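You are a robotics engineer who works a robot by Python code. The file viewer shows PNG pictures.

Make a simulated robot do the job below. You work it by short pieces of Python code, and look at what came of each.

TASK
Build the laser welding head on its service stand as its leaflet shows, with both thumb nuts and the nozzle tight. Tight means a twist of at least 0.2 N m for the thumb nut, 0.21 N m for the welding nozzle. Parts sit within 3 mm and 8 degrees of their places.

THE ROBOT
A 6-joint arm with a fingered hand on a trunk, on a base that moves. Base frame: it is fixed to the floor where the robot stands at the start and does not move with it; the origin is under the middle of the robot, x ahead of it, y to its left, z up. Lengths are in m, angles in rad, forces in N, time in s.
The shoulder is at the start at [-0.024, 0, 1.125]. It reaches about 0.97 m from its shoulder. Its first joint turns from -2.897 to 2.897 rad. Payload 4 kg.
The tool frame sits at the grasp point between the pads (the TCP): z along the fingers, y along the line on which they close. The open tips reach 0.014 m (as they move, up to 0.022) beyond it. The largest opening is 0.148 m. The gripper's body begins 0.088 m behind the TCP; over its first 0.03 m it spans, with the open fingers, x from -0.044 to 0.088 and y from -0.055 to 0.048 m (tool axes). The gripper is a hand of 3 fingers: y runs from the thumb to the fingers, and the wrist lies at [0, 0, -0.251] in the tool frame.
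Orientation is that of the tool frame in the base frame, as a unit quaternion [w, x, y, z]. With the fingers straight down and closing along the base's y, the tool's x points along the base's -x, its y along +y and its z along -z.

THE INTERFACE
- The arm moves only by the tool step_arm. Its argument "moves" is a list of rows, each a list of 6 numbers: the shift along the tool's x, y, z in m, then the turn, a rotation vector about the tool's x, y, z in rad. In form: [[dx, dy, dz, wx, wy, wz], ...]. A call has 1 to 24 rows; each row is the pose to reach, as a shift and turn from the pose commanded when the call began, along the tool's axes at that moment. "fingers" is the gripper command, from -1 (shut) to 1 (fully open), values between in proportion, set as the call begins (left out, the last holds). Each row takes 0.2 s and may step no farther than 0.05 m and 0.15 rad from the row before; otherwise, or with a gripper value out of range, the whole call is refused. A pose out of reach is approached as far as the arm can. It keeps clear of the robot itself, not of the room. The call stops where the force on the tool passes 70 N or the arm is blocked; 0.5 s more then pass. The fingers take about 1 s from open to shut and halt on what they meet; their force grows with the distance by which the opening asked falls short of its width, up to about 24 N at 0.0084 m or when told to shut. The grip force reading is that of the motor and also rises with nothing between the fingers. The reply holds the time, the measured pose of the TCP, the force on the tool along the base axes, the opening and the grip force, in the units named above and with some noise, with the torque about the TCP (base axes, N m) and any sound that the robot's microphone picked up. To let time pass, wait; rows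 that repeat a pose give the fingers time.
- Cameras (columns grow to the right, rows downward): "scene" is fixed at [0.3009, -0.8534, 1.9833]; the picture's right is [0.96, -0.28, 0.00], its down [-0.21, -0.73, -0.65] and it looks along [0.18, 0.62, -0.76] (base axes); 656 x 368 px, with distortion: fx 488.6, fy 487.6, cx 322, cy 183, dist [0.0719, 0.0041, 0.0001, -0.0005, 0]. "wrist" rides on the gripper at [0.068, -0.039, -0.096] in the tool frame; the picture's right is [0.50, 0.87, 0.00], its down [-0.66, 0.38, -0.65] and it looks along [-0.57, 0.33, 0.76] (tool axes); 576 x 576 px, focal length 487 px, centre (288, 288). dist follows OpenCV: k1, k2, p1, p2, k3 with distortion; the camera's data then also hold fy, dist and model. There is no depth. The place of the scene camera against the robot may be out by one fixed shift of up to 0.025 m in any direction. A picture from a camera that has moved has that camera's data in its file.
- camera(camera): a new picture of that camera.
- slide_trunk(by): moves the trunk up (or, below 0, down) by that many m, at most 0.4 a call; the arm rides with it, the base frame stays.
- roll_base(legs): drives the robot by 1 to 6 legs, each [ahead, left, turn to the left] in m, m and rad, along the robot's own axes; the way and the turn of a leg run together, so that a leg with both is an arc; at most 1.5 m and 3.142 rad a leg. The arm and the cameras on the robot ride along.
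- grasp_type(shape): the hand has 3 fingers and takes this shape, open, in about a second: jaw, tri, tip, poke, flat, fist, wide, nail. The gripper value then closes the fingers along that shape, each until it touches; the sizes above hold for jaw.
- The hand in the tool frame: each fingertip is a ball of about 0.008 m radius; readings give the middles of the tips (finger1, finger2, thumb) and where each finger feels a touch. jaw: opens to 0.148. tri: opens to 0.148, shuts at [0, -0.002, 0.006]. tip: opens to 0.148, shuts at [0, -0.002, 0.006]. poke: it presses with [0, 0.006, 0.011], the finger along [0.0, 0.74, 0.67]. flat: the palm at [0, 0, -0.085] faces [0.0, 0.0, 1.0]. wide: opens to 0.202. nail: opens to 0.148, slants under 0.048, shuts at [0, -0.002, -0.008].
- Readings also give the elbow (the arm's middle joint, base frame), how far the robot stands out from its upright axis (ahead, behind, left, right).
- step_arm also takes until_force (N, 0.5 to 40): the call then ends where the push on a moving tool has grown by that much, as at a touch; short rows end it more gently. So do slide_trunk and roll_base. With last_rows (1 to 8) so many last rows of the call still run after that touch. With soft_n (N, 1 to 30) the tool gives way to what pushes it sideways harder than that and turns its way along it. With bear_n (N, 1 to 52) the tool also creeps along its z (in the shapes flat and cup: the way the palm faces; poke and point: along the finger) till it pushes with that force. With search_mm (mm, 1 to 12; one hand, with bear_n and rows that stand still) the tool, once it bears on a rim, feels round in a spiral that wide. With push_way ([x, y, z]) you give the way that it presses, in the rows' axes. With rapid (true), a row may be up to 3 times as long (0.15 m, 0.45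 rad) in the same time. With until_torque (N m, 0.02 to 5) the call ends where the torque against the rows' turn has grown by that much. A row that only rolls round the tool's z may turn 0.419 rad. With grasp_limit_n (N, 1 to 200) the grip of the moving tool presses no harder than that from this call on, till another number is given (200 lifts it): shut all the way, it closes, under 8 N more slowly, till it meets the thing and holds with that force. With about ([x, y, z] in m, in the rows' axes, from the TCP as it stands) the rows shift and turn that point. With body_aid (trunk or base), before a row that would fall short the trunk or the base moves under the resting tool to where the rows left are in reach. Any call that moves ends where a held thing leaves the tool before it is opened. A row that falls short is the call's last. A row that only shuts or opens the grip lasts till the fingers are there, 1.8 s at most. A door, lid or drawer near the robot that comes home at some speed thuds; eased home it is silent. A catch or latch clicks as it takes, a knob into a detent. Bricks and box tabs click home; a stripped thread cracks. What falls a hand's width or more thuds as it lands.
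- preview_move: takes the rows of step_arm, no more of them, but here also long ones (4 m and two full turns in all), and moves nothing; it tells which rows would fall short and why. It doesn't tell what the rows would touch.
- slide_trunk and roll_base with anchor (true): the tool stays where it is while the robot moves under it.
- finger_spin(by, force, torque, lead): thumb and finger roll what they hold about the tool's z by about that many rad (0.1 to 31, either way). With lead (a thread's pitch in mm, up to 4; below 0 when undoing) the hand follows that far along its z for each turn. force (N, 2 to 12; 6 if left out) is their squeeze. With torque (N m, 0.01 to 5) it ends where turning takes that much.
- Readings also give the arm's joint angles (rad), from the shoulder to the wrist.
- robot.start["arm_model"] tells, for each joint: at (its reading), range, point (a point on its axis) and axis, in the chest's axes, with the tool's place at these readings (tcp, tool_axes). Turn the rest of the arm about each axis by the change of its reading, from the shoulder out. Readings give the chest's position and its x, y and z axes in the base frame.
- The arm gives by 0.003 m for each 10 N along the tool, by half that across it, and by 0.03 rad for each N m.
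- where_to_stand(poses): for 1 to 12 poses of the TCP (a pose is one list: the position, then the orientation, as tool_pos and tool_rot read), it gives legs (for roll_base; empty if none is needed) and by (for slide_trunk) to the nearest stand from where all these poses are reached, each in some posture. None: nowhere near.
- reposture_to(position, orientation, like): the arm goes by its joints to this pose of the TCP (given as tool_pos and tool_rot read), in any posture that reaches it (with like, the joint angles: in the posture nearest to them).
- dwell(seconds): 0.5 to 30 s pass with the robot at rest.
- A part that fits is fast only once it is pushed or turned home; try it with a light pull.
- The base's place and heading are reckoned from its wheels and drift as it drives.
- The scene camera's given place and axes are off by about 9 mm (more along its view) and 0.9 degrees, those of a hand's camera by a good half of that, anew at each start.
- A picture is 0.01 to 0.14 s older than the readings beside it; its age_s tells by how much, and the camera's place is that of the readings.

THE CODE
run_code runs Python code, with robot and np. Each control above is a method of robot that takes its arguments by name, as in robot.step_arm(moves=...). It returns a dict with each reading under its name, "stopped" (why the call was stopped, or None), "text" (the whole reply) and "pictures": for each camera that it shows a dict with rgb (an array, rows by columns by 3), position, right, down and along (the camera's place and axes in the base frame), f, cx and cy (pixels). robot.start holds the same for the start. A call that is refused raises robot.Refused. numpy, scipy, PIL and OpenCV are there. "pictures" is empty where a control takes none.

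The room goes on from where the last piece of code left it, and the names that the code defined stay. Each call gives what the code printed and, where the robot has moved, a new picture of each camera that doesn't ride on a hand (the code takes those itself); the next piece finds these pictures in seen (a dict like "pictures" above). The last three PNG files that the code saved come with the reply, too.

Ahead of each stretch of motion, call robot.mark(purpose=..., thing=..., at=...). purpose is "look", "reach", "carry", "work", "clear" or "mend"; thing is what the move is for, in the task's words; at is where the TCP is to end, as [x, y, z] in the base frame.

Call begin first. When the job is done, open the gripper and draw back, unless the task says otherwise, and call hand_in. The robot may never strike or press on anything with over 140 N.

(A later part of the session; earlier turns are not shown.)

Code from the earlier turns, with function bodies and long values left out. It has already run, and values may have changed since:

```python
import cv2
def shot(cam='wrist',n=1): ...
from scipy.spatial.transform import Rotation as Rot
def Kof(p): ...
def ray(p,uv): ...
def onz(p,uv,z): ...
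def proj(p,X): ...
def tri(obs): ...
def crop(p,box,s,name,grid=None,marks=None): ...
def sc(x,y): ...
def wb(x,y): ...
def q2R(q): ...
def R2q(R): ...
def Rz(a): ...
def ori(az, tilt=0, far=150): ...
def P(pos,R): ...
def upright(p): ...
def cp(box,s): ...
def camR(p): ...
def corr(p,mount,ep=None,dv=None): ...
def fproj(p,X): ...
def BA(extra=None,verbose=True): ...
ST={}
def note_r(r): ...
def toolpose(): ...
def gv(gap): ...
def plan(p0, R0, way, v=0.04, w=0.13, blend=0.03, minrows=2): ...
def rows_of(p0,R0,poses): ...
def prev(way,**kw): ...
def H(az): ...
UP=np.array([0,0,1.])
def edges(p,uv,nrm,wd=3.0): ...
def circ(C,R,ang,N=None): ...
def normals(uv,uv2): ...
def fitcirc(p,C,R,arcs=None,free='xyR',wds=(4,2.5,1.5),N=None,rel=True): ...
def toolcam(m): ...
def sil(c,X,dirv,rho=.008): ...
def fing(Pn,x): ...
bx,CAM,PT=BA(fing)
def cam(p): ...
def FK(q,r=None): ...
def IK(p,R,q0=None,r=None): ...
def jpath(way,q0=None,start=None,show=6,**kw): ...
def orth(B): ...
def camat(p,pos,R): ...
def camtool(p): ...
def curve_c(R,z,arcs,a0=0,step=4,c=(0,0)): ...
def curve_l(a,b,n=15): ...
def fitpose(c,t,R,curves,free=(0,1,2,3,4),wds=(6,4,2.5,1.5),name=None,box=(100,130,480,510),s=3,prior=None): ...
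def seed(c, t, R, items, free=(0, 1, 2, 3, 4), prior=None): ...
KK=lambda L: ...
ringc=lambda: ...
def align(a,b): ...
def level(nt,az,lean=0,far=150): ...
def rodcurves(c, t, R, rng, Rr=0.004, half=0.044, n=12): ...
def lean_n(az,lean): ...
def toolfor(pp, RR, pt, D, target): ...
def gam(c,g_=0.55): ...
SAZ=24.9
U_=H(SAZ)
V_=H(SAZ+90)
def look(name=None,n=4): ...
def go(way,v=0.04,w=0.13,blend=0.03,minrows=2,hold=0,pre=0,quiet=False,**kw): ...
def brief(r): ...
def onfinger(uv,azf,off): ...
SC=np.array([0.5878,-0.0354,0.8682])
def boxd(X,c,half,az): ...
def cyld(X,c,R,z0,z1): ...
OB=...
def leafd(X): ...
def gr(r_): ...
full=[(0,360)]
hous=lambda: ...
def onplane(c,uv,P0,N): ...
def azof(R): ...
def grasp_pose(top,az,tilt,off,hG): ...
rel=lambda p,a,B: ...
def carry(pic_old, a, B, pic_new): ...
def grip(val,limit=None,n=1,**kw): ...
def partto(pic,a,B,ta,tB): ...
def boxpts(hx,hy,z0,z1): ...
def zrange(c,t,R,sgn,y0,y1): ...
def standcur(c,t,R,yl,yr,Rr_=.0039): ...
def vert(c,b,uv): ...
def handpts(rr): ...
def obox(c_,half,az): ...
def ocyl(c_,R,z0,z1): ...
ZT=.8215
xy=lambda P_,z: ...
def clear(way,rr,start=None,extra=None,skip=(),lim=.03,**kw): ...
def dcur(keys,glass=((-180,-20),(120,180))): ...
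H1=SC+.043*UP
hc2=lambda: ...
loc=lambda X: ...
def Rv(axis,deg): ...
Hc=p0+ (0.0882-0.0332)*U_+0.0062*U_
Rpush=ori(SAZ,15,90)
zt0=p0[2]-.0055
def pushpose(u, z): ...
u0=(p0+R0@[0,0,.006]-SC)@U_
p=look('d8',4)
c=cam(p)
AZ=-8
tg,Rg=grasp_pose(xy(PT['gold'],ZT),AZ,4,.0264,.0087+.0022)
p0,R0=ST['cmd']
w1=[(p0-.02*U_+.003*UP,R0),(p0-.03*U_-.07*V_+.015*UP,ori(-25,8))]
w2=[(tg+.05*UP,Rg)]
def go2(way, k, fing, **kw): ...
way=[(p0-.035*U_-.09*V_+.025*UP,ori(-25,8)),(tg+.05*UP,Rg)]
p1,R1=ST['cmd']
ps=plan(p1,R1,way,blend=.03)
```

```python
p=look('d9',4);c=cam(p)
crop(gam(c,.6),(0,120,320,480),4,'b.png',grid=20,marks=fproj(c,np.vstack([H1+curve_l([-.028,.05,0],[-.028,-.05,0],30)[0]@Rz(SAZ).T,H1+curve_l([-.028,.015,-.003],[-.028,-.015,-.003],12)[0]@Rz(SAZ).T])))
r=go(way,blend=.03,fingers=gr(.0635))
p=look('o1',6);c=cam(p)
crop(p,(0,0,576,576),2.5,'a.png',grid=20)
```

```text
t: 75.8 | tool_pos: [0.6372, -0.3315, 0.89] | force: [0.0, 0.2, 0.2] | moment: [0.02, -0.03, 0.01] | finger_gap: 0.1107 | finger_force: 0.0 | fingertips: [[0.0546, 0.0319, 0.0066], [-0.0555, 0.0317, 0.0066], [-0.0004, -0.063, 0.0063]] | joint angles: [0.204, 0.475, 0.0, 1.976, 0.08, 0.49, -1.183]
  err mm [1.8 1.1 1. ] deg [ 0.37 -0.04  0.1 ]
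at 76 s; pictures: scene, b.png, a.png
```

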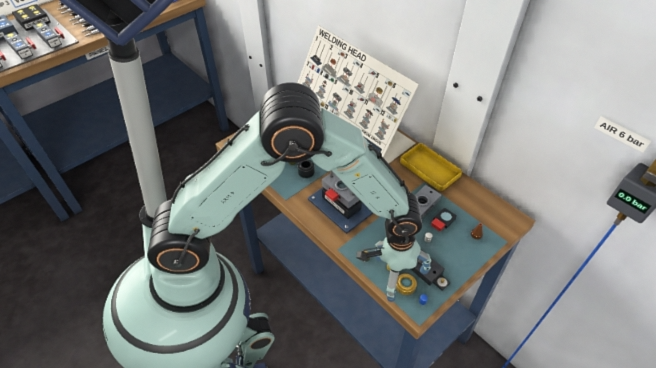

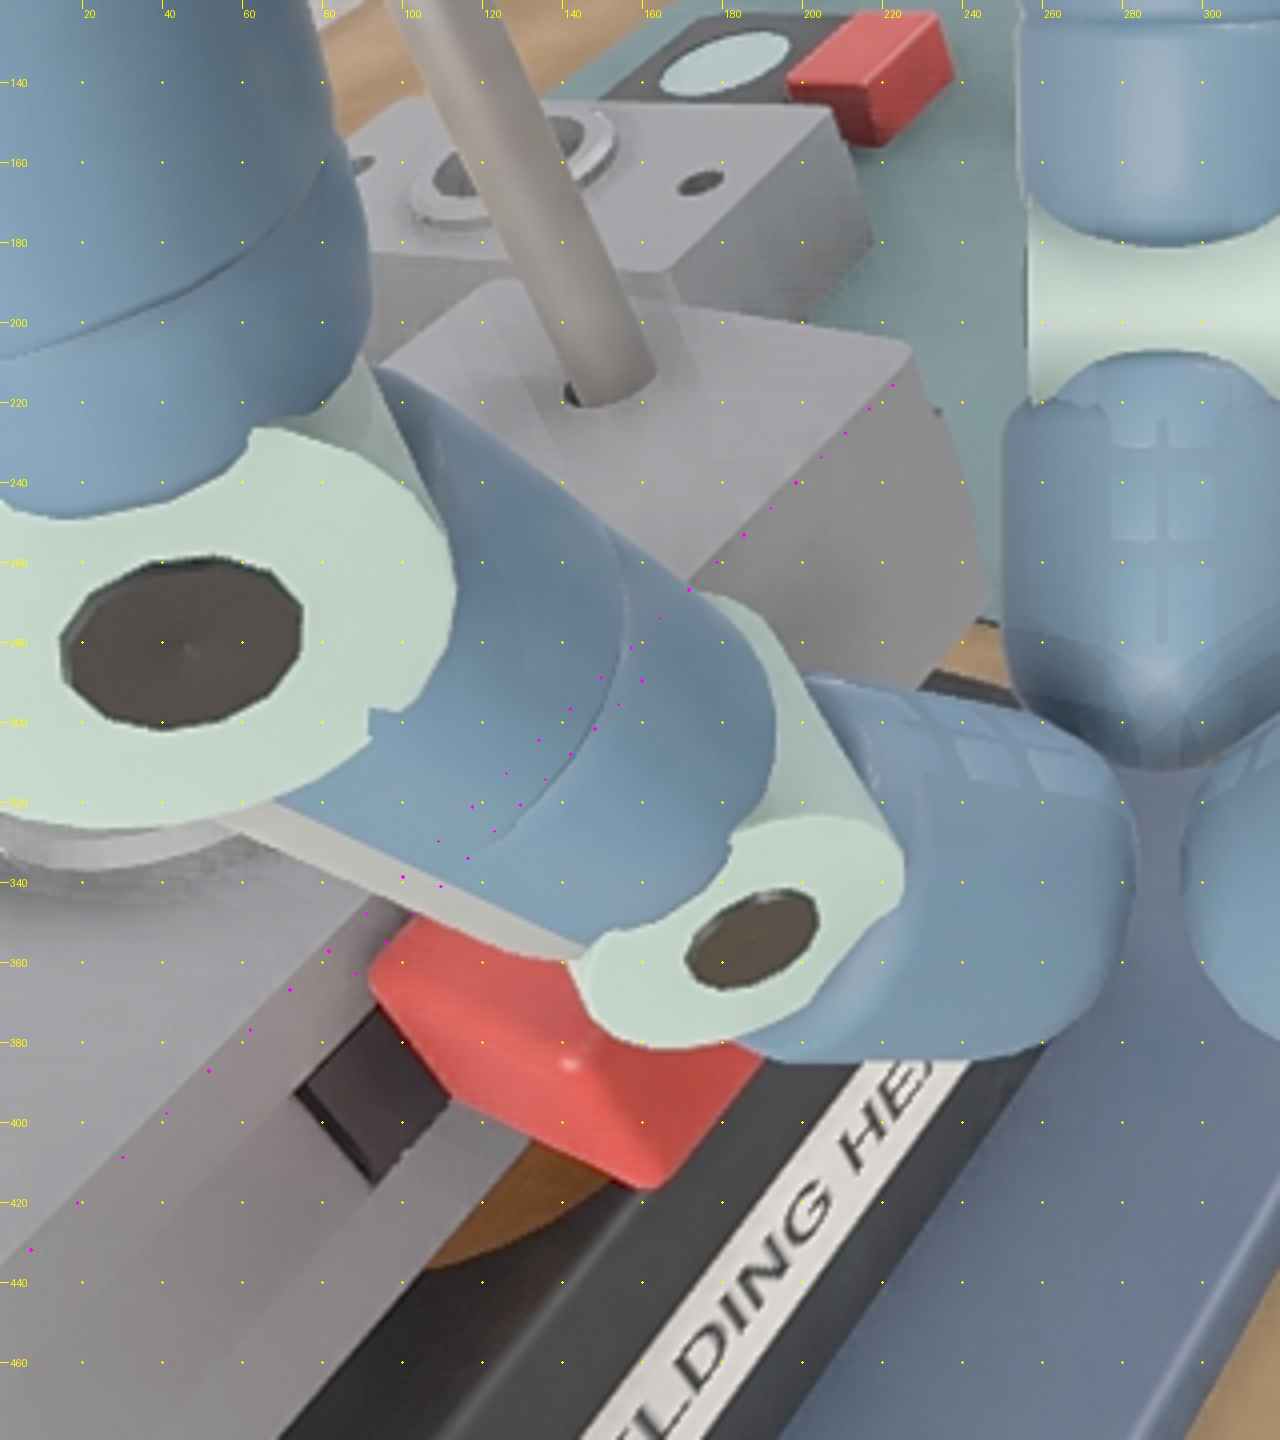

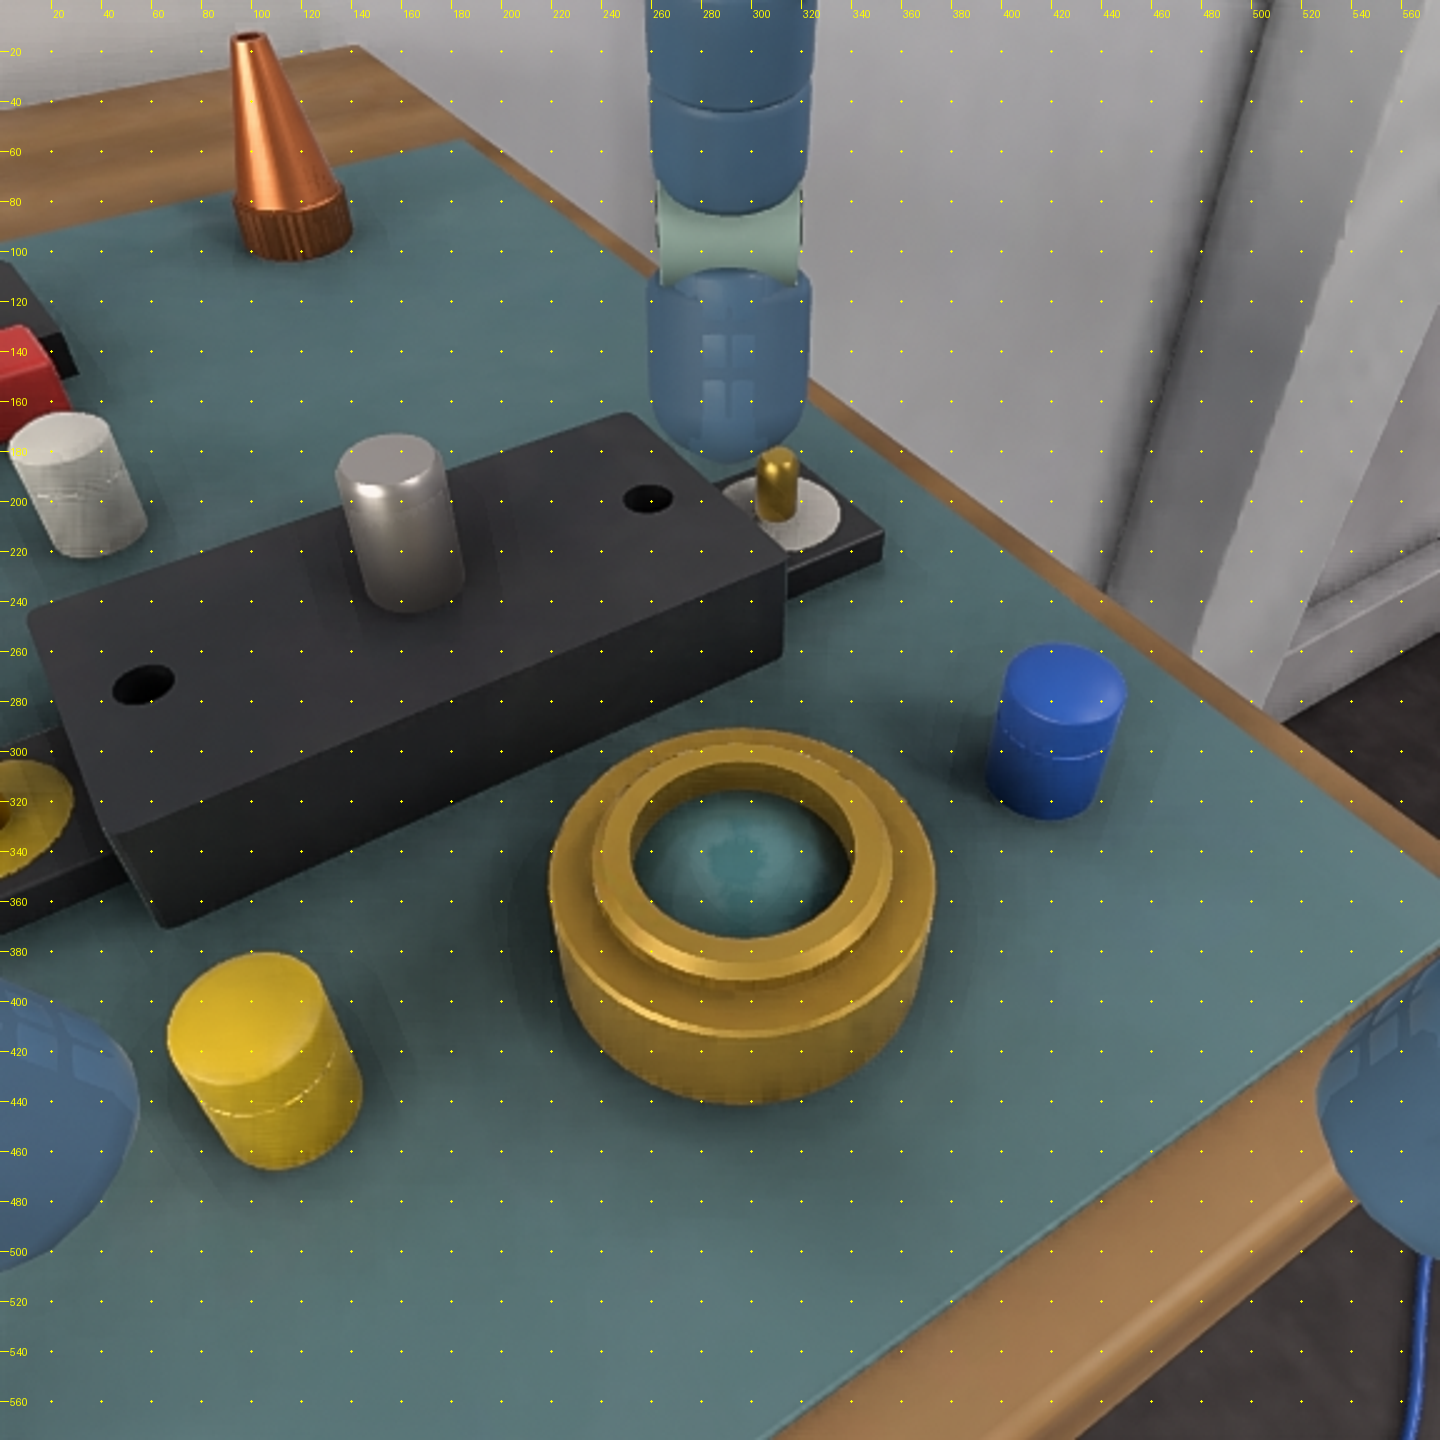

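```python
K=cp((0,0),2.5)
def ringfull(bore=(0,360),out=((-80,80),(140,220))): return [curve_c(.0148,0,[bore]),curve_c(.0184,0,[(110,250)]),curve_c(.02,-.0015,[(130,230)]),curve_c(.0259,-.0046,list(out))]
t0,R0_=seed(c,xy(PT['gold'],.844),Rz(AZ),[(.0148,0,KK([(630,850),(856,850),(743,762),(743,939)])),(.0259,-.0046,KK([(549,880),(936,880),(743,728)]))],free=(0,1,2))
tr,Rr=fitpose(c,t0,R0_,ringfull(),free=(0,1,2),wds=(2,1.5,1.2),name='a.png',box=(190,260,400,460),s=5)
b=fitcirc(c,tr-.0215*UP,.026,arcs=[(135,225)],free='z',wds=(5,3,1.5))[0];print('gold wall bottom',b[2]-tr[2])
t0,R0_=seed(c,xy((PT['k1']+PT['k2'])/2,.844),Rz(24.8),[('p',[0,.044,0],K(143,685)),('p',[0,-.044,0],K(648,499))],free=(0,1,2,5),prior=[.02,.02,.002,1,1,1])
tk,Rk=fitpose(c,t0,R0_,[curve_c(.0044,0,full,step=12,c=(0,.044)),curve_c(.0044,0,full,step=12,c=(0,-.044)),curve_l([.0277,.05,0],[.0277,.02,0]),curve_l([.0277,-.05,0],[.0277,-.025,0])],free=(0,1,2,5),wds=(3,2,1.5));print(azof(Rk))
loc=lambda X:(Rk.T@(X-tk)).round(4)
print('front top',loc(onz(c,K(450,697),tk[2])),'bottom',loc(onplane(c,K(450,803),tk+Rk@[-.028,0,0],Rk[:,0])))
print('stud top',loc(onplane(c,K(390,459),tk,H(AZ+20))),'pin top',loc(onplane(c,K(778,455),tk,Rk[:,0])),'pin foot',loc(onplane(c,K(778,511),tk,Rk[:,0])))
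print('gold rel',loc(tr))
zm=tr[2]-.0225
for n,q,R_ in [('ycap',(277,1100),.0095),('bcap',(1042,775),.0095),('whitecap',(98,525),.0095)]:
    C_,Rr_,e,_=fitcirc(c,onz(c,K(*q),zm+.0005),R_,arcs=[(110,250)],free='xyR',wds=(6,4,2,1.5));print(n,C_,Rr_,e)
```

```text
seed rms 0.13
fit [ 0.6628 -0.3376  0.8438] rot [0. 0. 0.] med 0.08 p80 0.19 sd [0.0001 0.     0.0001]
gold wall bottom -0.021261196949991845
seed rms 0.06
fit [ 0.7246 -0.2926  0.8433] rot [0.   0.   0.03] med 0.08 p80 0.13 sd [0.0002 0.0001 0.0001 0.0013]
24.80351945499294
front top [-0.0276  0.0062  0.    ] bottom [-0.028   0.0101 -0.0214]
stud top [-0.0001 -0.0004  0.024 ] pin top [ 0.    -0.072 -0.001] pin foot [ 0.     -0.0725 -0.0138]
gold rel [-0.075  -0.0149  0.0005]
ycap [ 0.6457 -0.2758  0.8218] 0.00899240104486203 0.031295670671511934
bcap [ 0.6871 -0.3904  0.8218] 0.008990073809369264 0.05027987099953285
whitecap [ 0.7785 -0.2235  0.8218] 0.009086100548960212 0.04430596177966914
at 76 s; pictures: a.png
```

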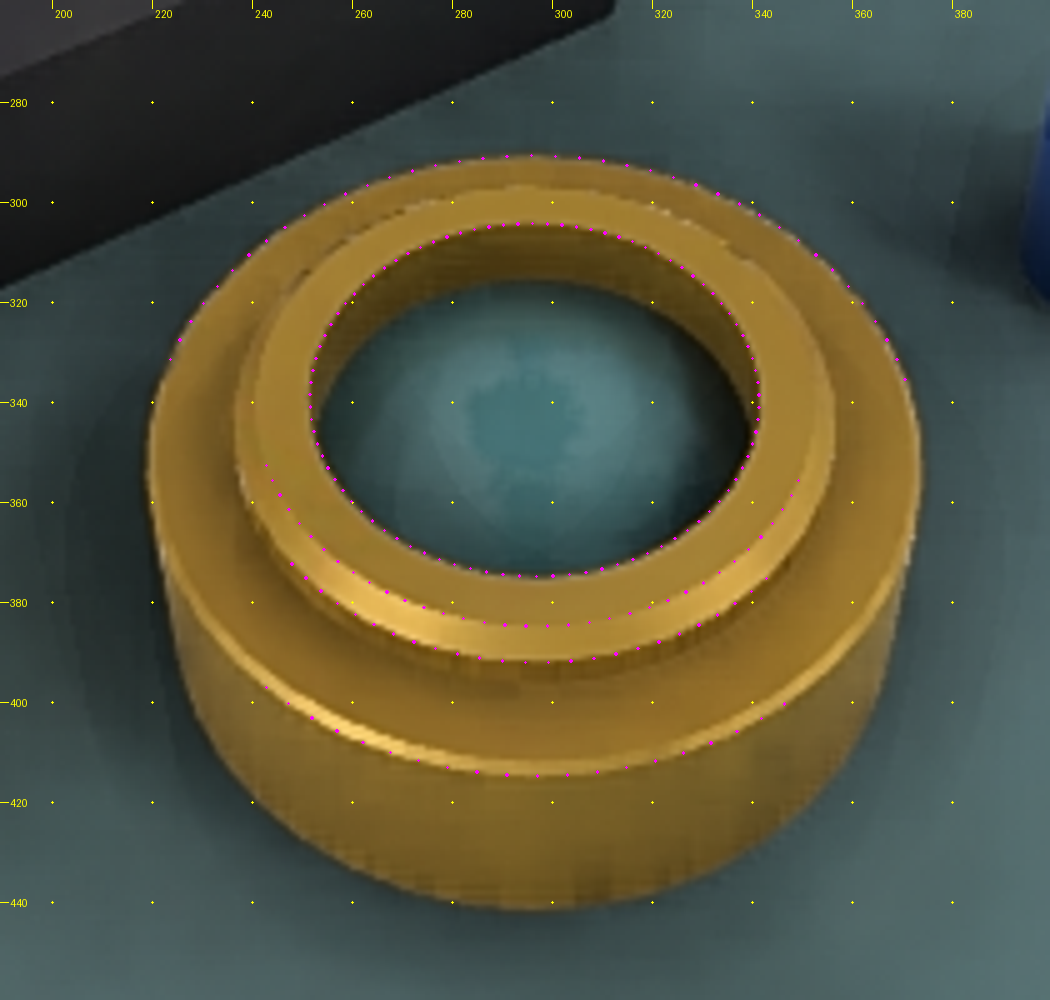

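```python
PT['ycap']=np.array([0.6457,-0.2758,.8435]);PT['bcap']=np.array([0.6871,-0.3904,.8435]);PT['whitecap']=np.array([0.7785,-0.2235,.8435])
KB=(tk.copy(),Rk.copy())
tg,Rg=grasp_pose(tr,AZ,4,.0264,-.022+.0087+.0022)
r=go([(tg+.012*UP,Rg)],v=.018,quiet=True)
r=go([(tg-.003*UP,Rg)],v=.005,until_force=2.5)
p=look('o2');c=cam(p)
tr,Rr=fitpose(c,tr,Rr,ringfull(out=((30,80),(-80,-30),(140,220))),free=(0,1,2),wds=(8,5,2.5,1.5),name='b.png',box=(130,130,450,400),s=3)
t_=rel(p,tr,Rr)[0];print(t_,t_@H(150),t_@H(60))
if abs(t_@H(150)-.027)<.003 and abs(t_@H(60))<.002:
    r=grip(-1,7,n=8)
    p=look('o3');c=cam(p)
    crop(p,(0,0,576,576),2.2,'a.png',grid=20,marks=fproj(c,circ(tr,.0148,np.arange(0,6.28,.2))))
```

```text
err mm [-0.7 -0.2  0.2] deg [-0.31  0.12  0.08]
t: 78.4 | tool_pos: [0.6349, -0.3332, 0.8396] | force: [0.1, 0.0, 1.4] | moment: [0.03, 0.01, -0.03] | finger_gap: 0.1107 | finger_force: 0.1 | fingertips: [[0.0546, 0.0319, 0.0066], [-0.0555, 0.0317, 0.0066], [-0.0004, -0.063, 0.0063]] | touch: [[0.0606, 0.029, 0.0147], -, -] | joint angles: [0.202, 0.583, 0.0, 1.976, 0.073, 0.384, -1.178] | stopped in row 4: the force on the tool changed by as much as was asked; the commanded pose now lies on the row's line, as far along as the tool got
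  err mm [-0.4  0.4  3.8] deg [-0.18  0.12  0.  ]
fit [ 0.6638 -0.3369  0.844 ] rot [0. 0. 0.] med 0.13 p80 0.23 sd [0.0001 0.     0.0001]
[-0.0237  0.0145 -0.0027] 0.027768332546196546 0.0006538453191025674
t: 84.9 | tool_pos: [0.6332, -0.3329, 0.8392] | force: [-0.1, 1.0, -0.6] | mean force: [-0.05, -0.01, -0.17] | moment: [-0.01, 0.0, 0.0] | finger_gap: 0.0608 | finger_force: 6.8 | fingertips: [[0.0023, -0.0063, 0.0027], [-0.0488, 0.0278, 0.0063], [0.0002, -0.046, 0.0062]] | touch: [[-0.0037, -0.0017, 0.0033], [-0.0448, 0.0258, 0.0062], -] | joint angles: [0.201, 0.581, 0.0, 1.979, 0.07, 0.379, -1.175]
at 86 s; pictures: scene, b.png, a.png
```

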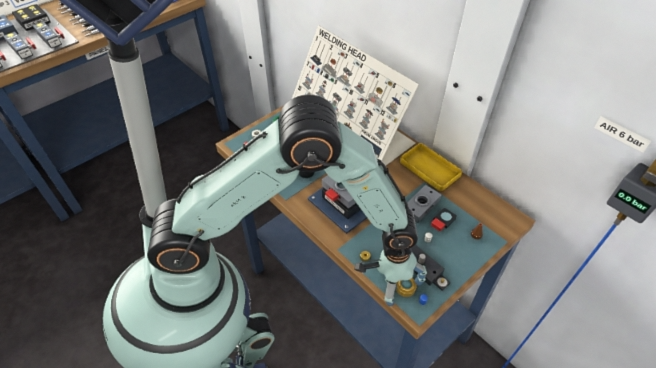

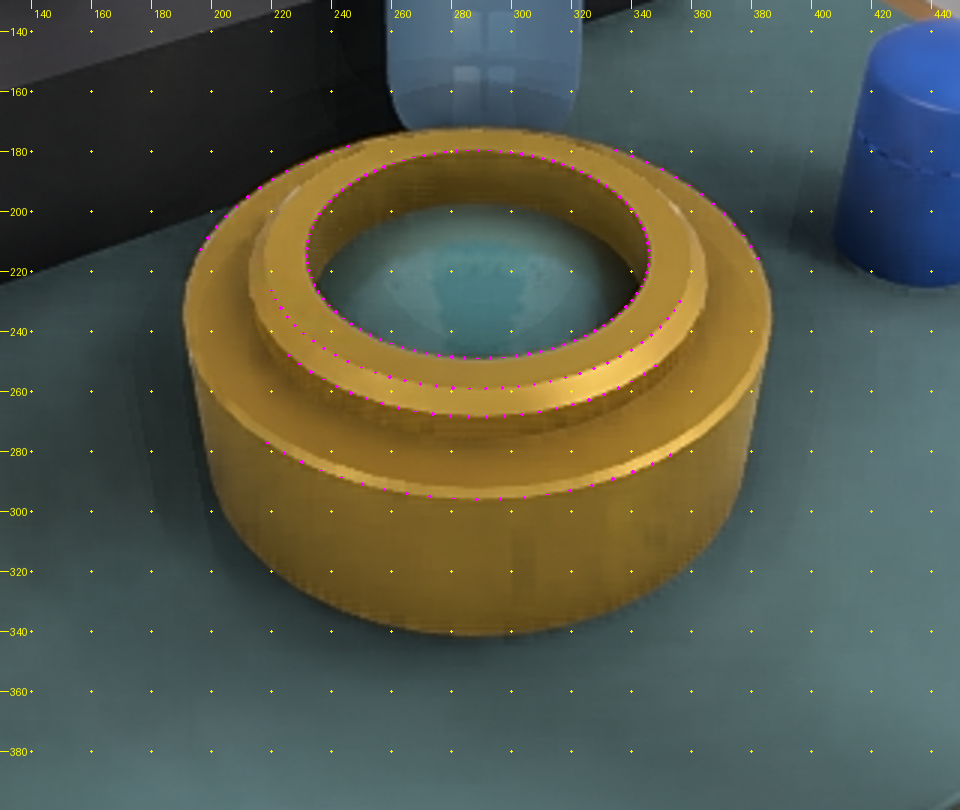

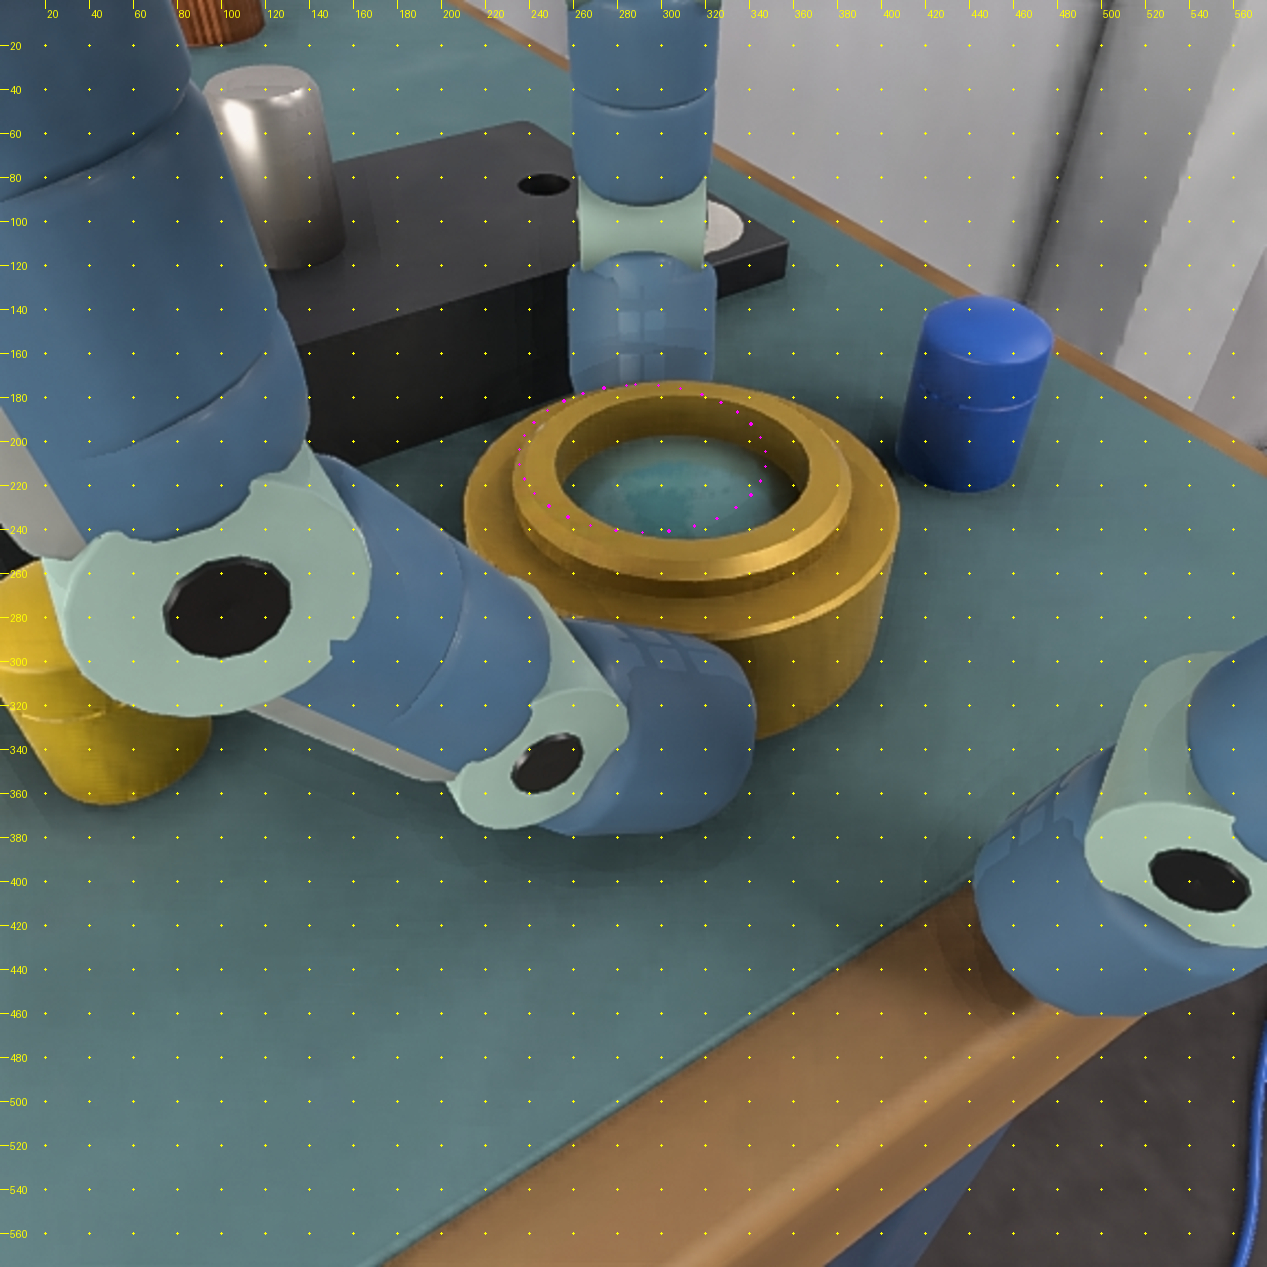

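```python
K=cp((0,0),2.2)
t0,R0_=seed(c,tr,Rr,[(.0148,0,KK([(555,465),(810,465),(682,395),(682,539)])),(.0259,-.0046,KK([(464,505),(900,510)]))],free=(0,1,2))
tr,Rr=fitpose(c,t0,R0_,ringfull(out=((30,80),(-80,-30),(200,260))),free=(0,1,2),wds=(2,1.5))
t_=rel(p,tr,Rr)[0];print(t_,t_@H(150),t_@H(60))
robot.mark(purpose='mend',thing='gold lens ring',at=tg.tolist())
p0,R0=ST['cmd'];zG=(p0+R0@[0,0,.006])[2]
Rg=ori(AZ,3);tg=xy(tr-.0266*H(AZ),zG+.0012)-.006*Rg[:,2]
r=robot.step_arm(moves=[[0]*6]*2,fingers=gr(.0635),grasp_limit_n=9);note_r(r)
r=go([(tg,Rg)],v=.003,hold=3)
p=look('o4');c=cam(p)
tr,Rr=fitpose(c,tr,Rr,ringfull(out=((30,80),(-80,-30),(140,220))),free=(0,1,2),wds=(8,5,2.5,1.5),name='b.png',box=(130,130,450,400),s=3)
t_=rel(p,tr,Rr)[0];print(t_,t_@H(150),t_@H(60))
if abs(t_@H(150)-.027)<.0025 and abs(t_@H(60))<.0015 and 'touch' not in r['text']:
    r=grip(-1,8,n=1)
    p=look('o5');c=cam(p)
    crop(p,(0,0,576,576),2.2,'a.png',grid=20,marks=fproj(c,circ(tr,.0148,np.arange(0,6.28,.2))))
```

```text
seed rms 1.19
fit [ 0.6618 -0.3415  0.8441] rot [0. 0. 0.] med 0.21 p80 0.72 sd [0.0002 0.0001 0.0002]
[-0.0278  0.0104 -0.0025] 0.02929849338587571 -0.004952181410274319
t: 88.6 | tool_pos: [0.6366, -0.3381, 0.8399] | force: [-0.2, -0.1, 0.7] | mean force: [-0.12, 0.16, 0.01] | moment: [-0.01, 0.01, -0.01] | finger_gap: 0.1125 | finger_force: 0.0 | fingertips: [[0.0543, 0.0325, 0.0058], [-0.0547, 0.032, 0.0061], [0.0, -0.0629, 0.0061]] | joint angles: [0.213, 0.586, 0.0, 1.962, 0.073, 0.401, -1.189]
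  err mm [ 1.5 -0.6 -0.7] deg [-0.23 -0.46  0.12]
fit [ 0.6638 -0.3416  0.8408] rot [0. 0. 0.] med 0.06 p80 0.49 sd [0.0002 0.0001 0.0002]
[-0.0245  0.0142  0.0008] 0.028278230724651188 4.6205145226688675e-05
t: 93.8 | tool_pos: [0.6366, -0.338, 0.8397] | force: [0.5, 0.5, -0.9] | mean force: [0.02, 0.14, -0.09] | moment: [-0.02, 0.02, -0.03] | finger_gap: 0.0611 | finger_force: 7.7 | fingertips: [[0.0138, 0.0011, 0.0041], [-0.0428, 0.0229, 0.0064], [-0.0007, -0.0439, 0.0053]] | touch: [[0.0095, 0.0015, 0.004], [-0.0372, 0.019, 0.0055], -] | joint angles: [0.213, 0.586, 0.0, 1.962, 0.073, 0.401, -1.189]
at 95 s; pictures: scene, b.png, a.png
```

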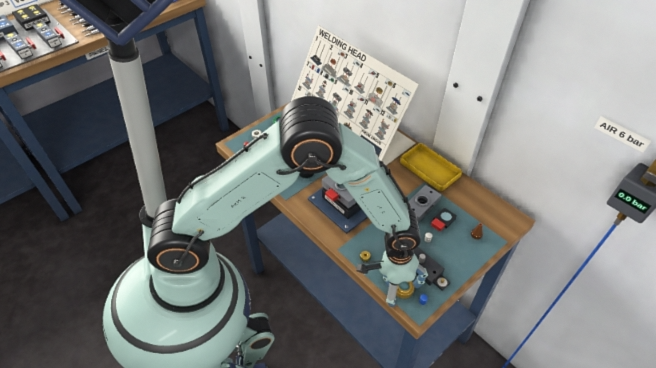

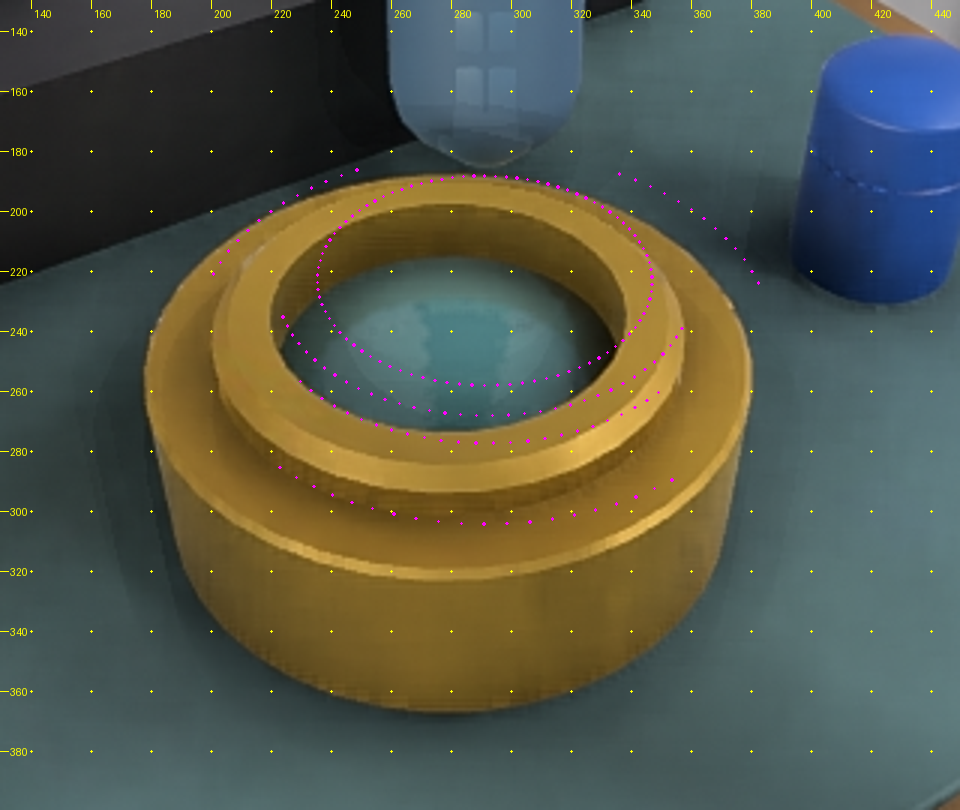

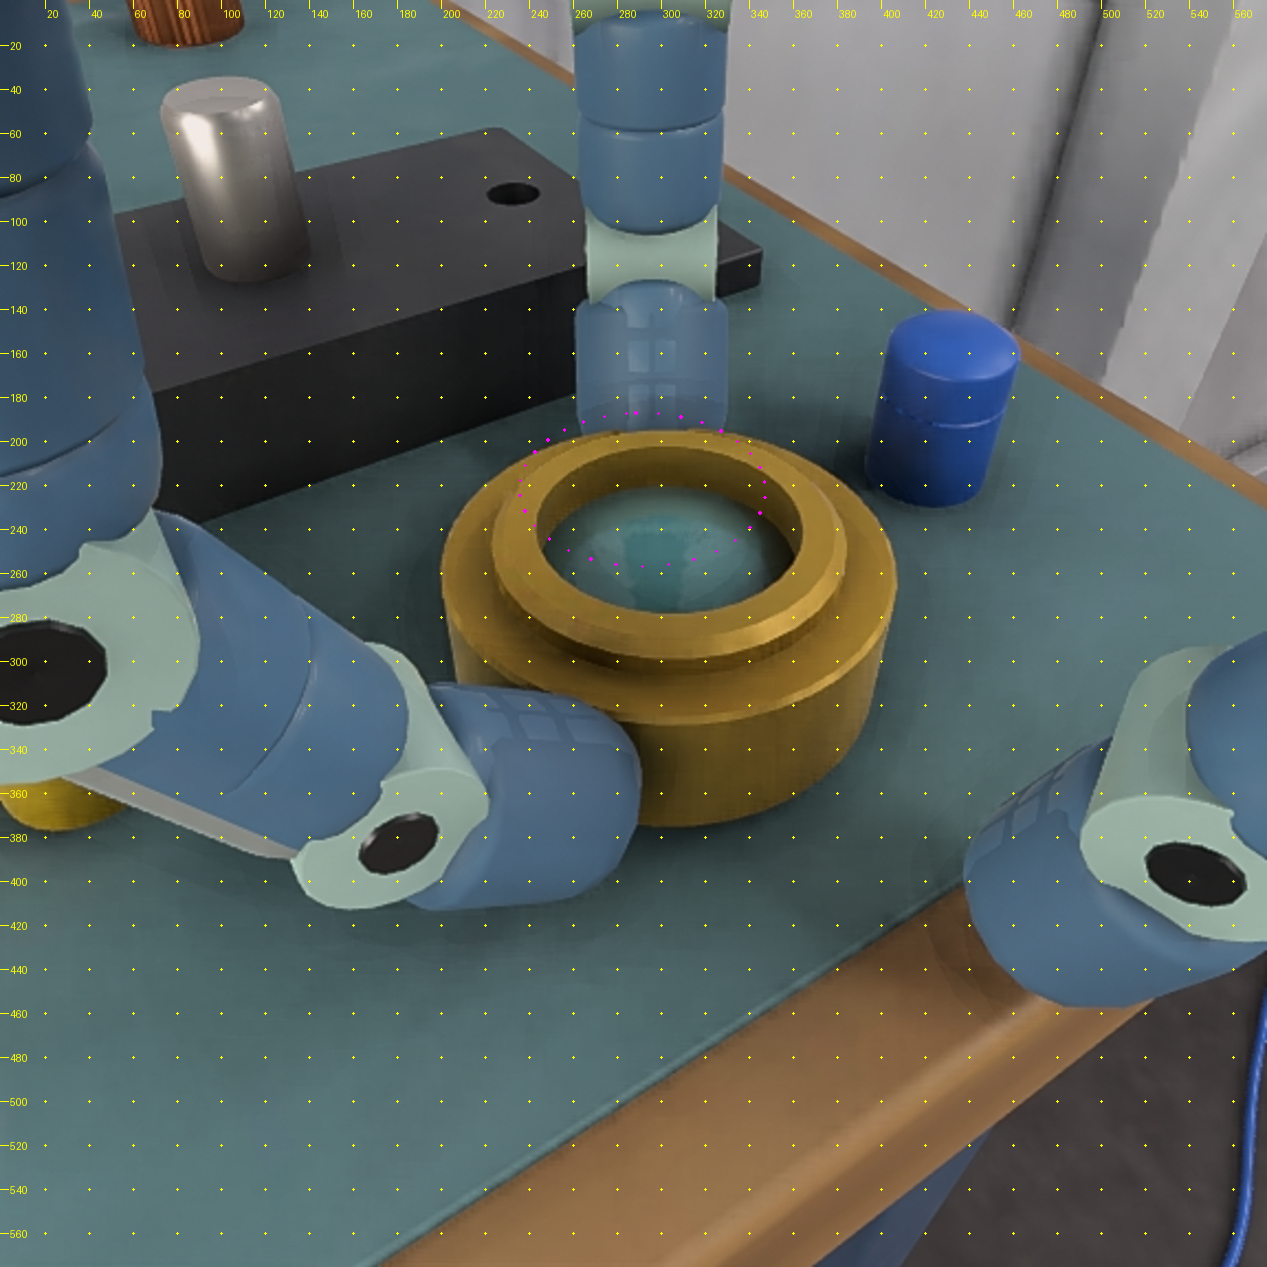

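```python
r=grip(-0.93,8,n=1)
p=look('o6');c=cam(p)
crop(p,(0,0,576,576),1.8,'a.png',grid=20)
```

```text
t: 101.7 | tool_pos: [0.6366, -0.338, 0.8396] | force: [-0.5, 0.0, -1.3] | mean force: [-0.09, 0.0, -0.75] | moment: [-0.01, 0.03, 0.04] | finger_gap: 0.0615 | finger_force: 8.0 | fingertips: [[0.0138, 0.0011, 0.0041], [-0.0413, 0.0218, 0.0054], [-0.0007, -0.0439, 0.0053]] | touch: [[0.0093, 0.0018, 0.0043], [-0.0368, 0.0191, 0.0059], -] | joint angles: [0.213, 0.586, 0.0, 1.962, 0.073, 0.401, -1.189]
at 102 s; pictures: scene, a.png
```

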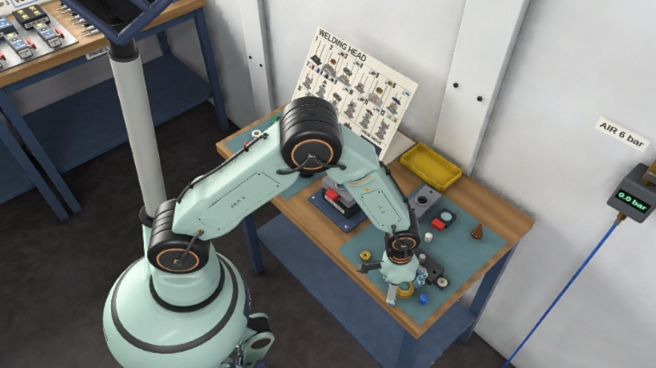

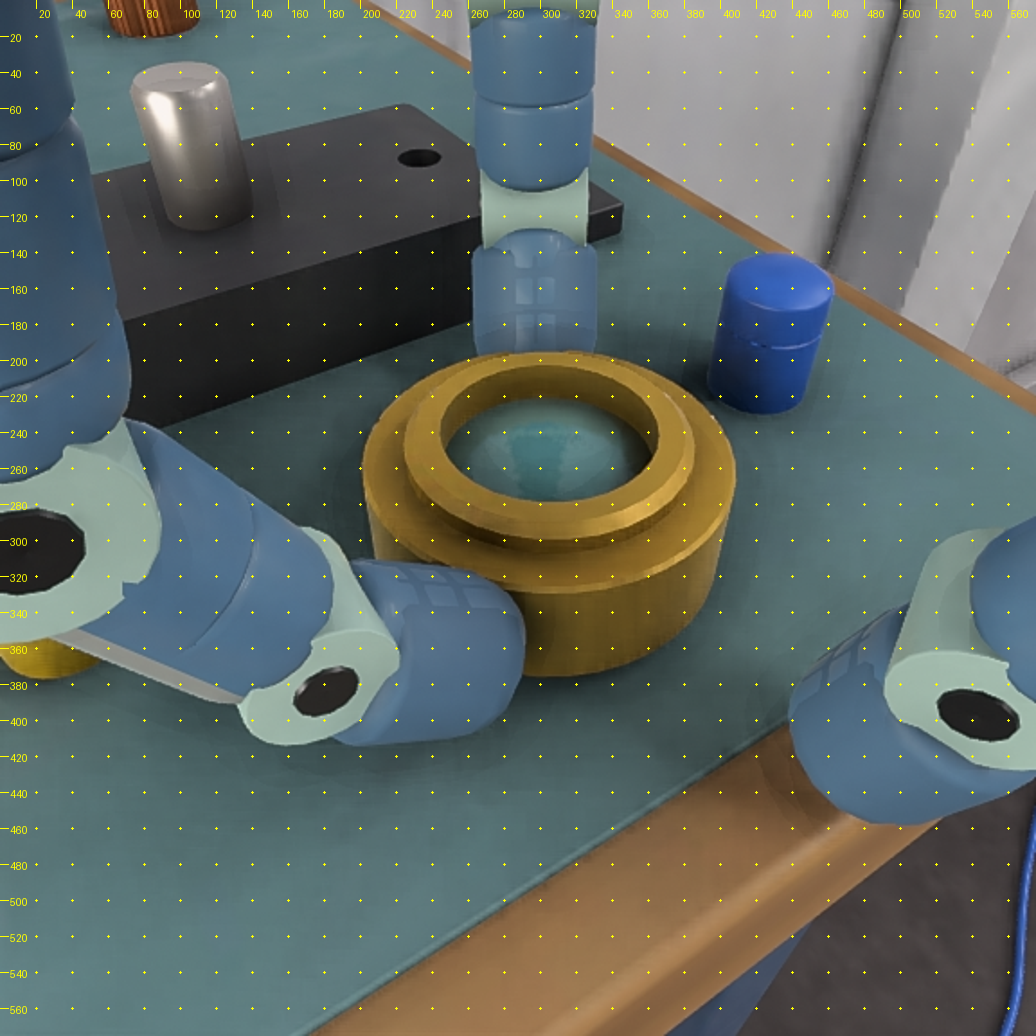

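```python
K=cp((0,0),1.8)
t0,R0_=seed(c,tr,Rr,[(.0148,0,KK([(441,432),(659,432),(550,365),(550,502)])),(.0259,-.0046,KK([(363,470),(736,475)]))],free=(0,1,2))
tr,Rr=fitpose(c,t0,R0_,ringfull(out=((30,80),(-80,-30),(200,260))),free=(0,1,2),wds=(2,1.5))
t_=rel(p,tr,Rr)[0];print(t_,t_@H(150),t_@H(60))
r=robot.step_arm(moves=[[0]*6]*3,fingers=gr(.061),grasp_limit_n=10);note_r(r);brief(r)
p=look('o7');c=cam(p)
def findring(c,t,h=.004,span=.010):
    # coarse search of a level ring's place, then a fine fit
    best=None;g=c['rgb'].astype(float);gx=cv2.GaussianBlur(g,(0,0),1.2);Gx=cv2.Sobel(gx,-1,1,0);Gy=cv2.Sobel(gx,-1,0,1)
    an=np.radians(np.arange(0,360,8))
    for dx in np.arange(-span,span,.0006):
        for dy in np.arange(-span,span,.0006):
            uv=fproj(c,circ(t+[dx,dy,0],.0148,an));n=normals(np.roll(uv,1,0),np.roll(uv,-1,0));i=np.clip(uv.round().astype(int),0,575)
            s=np.sqrt(np.linalg.norm(Gx[i[:,1],i[:,0]]*n[:,:1]+Gy[i[:,1],i[:,0]]*n[:,1:],axis=1)).sum()
            if best is None or s>best[0]:best=(s,t+[dx,dy,0])
    return best[1]
tr,Rr=fitpose(c,findring(c,tr),Rr,ringfull(out=((30,80),(-80,-30),(140,220))),free=(0,1,2),wds=(3,2.5,1.5),name='b.png',box=(130,130,450,400),s=3)
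t_=rel(p,tr,Rr)[0];print(t_,t_@H(150),t_@H(60))
```

```text
seed rms 0.68
fit [ 0.6542 -0.3437  0.8424] rot [0. 0. 0.] med 0.39 p80 0.73 sd [0.0002 0.0001 0.0002]
[-0.0184  0.0066 -0.0017] 0.01919720767089111 -0.00347656272435073
t: 105.8 | tool_pos: [0.6366, -0.338, 0.8399] | force: [-0.1, 0.3, -0.1] | mean force: [0.07, 0.14, -0.24] | moment: [0.0, -0.02, -0.02] | finger_gap: 0.105 | finger_force: 0.0 | fingertips: [[0.0524, 0.0303, 0.0059], [-0.053, 0.0296, 0.0058], [-0.0001, -0.0605, 0.006]] | joint angles: [0.213, 0.586, 0.0, 1.962, 0.073, 0.401, -1.189]
fit [ 0.6512 -0.3405  0.8431] rot [0. 0. 0.] med 0.13 p80 0.25 sd [0.0001 0.     0.0001]
[-0.0141  0.0073 -0.0023] 0.015859419228606748 -0.0007133110452455877
at 106 s; pictures: scene, b.png
```

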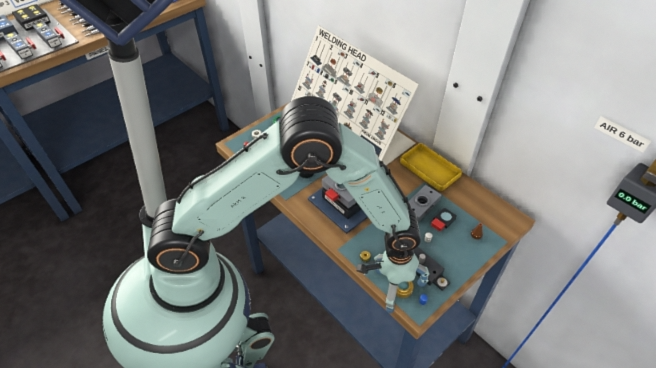

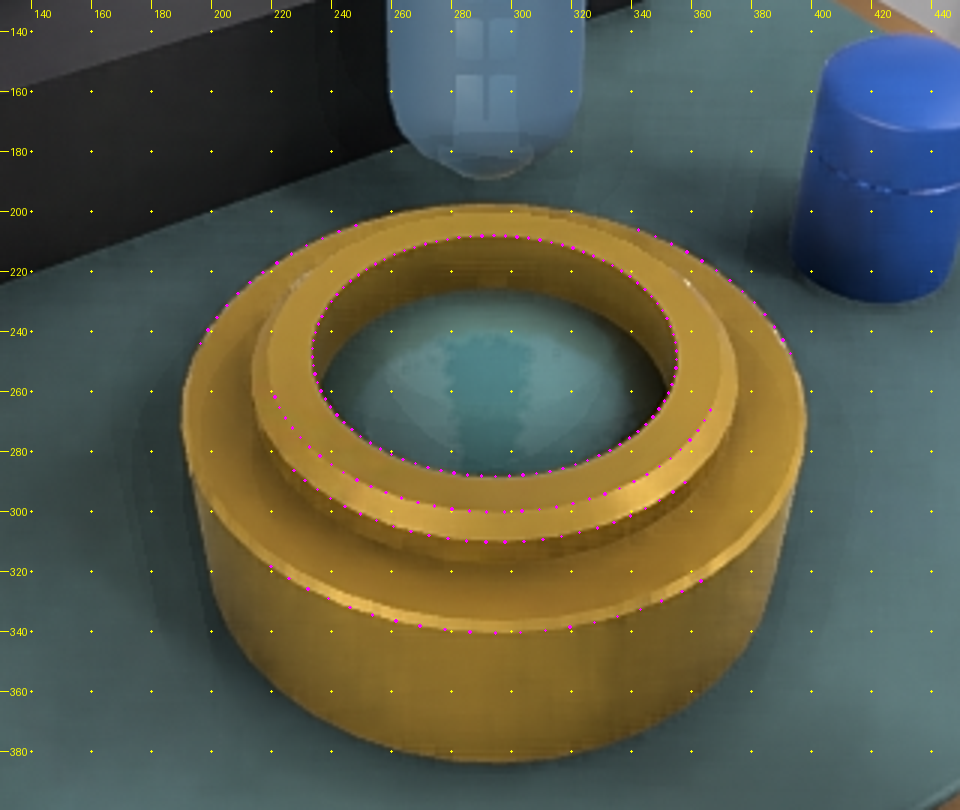

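```python
p0,R0=ST['cmd']
d=(t_@H(150)-.0245)*H(AZ)+(t_@H(60))*H(AZ+90)-.0008*UP
r=go([(p0+d,R0)],v=.005,quiet=True)
r=robot.step_arm(moves=[[0]*6],fingers=-1,grasp_limit_n=200);note_r(r);brief(r)
p=look('o8',2);c=cam(p)
crop(p,(0,0,576,576),1.8,'a.png',grid=20)
```

```text
err mm [ 1.2 -0.3 -0.2] deg [ 0.01 -0.05  0.06]
t: 111.0 | tool_pos: [0.6274, -0.3371, 0.8391] | force: [0.5, -0.6, -0.5] | mean force: [-0.02, -0.07, 0.02] | moment: [0.0, 0.02, 0.0] | finger_gap: 0.0304 | finger_force: 16.8 | fingertips: [[0.0061, 0.0014, 0.003], [-0.0481, 0.0293, 0.0065], [-0.0005, -0.0078, 0.0044]] | touch: [-, [-0.0438, 0.0262, 0.0057], [-0.0009, -0.0028, 0.0039]] | joint angles: [0.215, 0.578, 0.0, 1.99, 0.079, 0.382, -1.196]
at 111 s; pictures: scene, a.png
```

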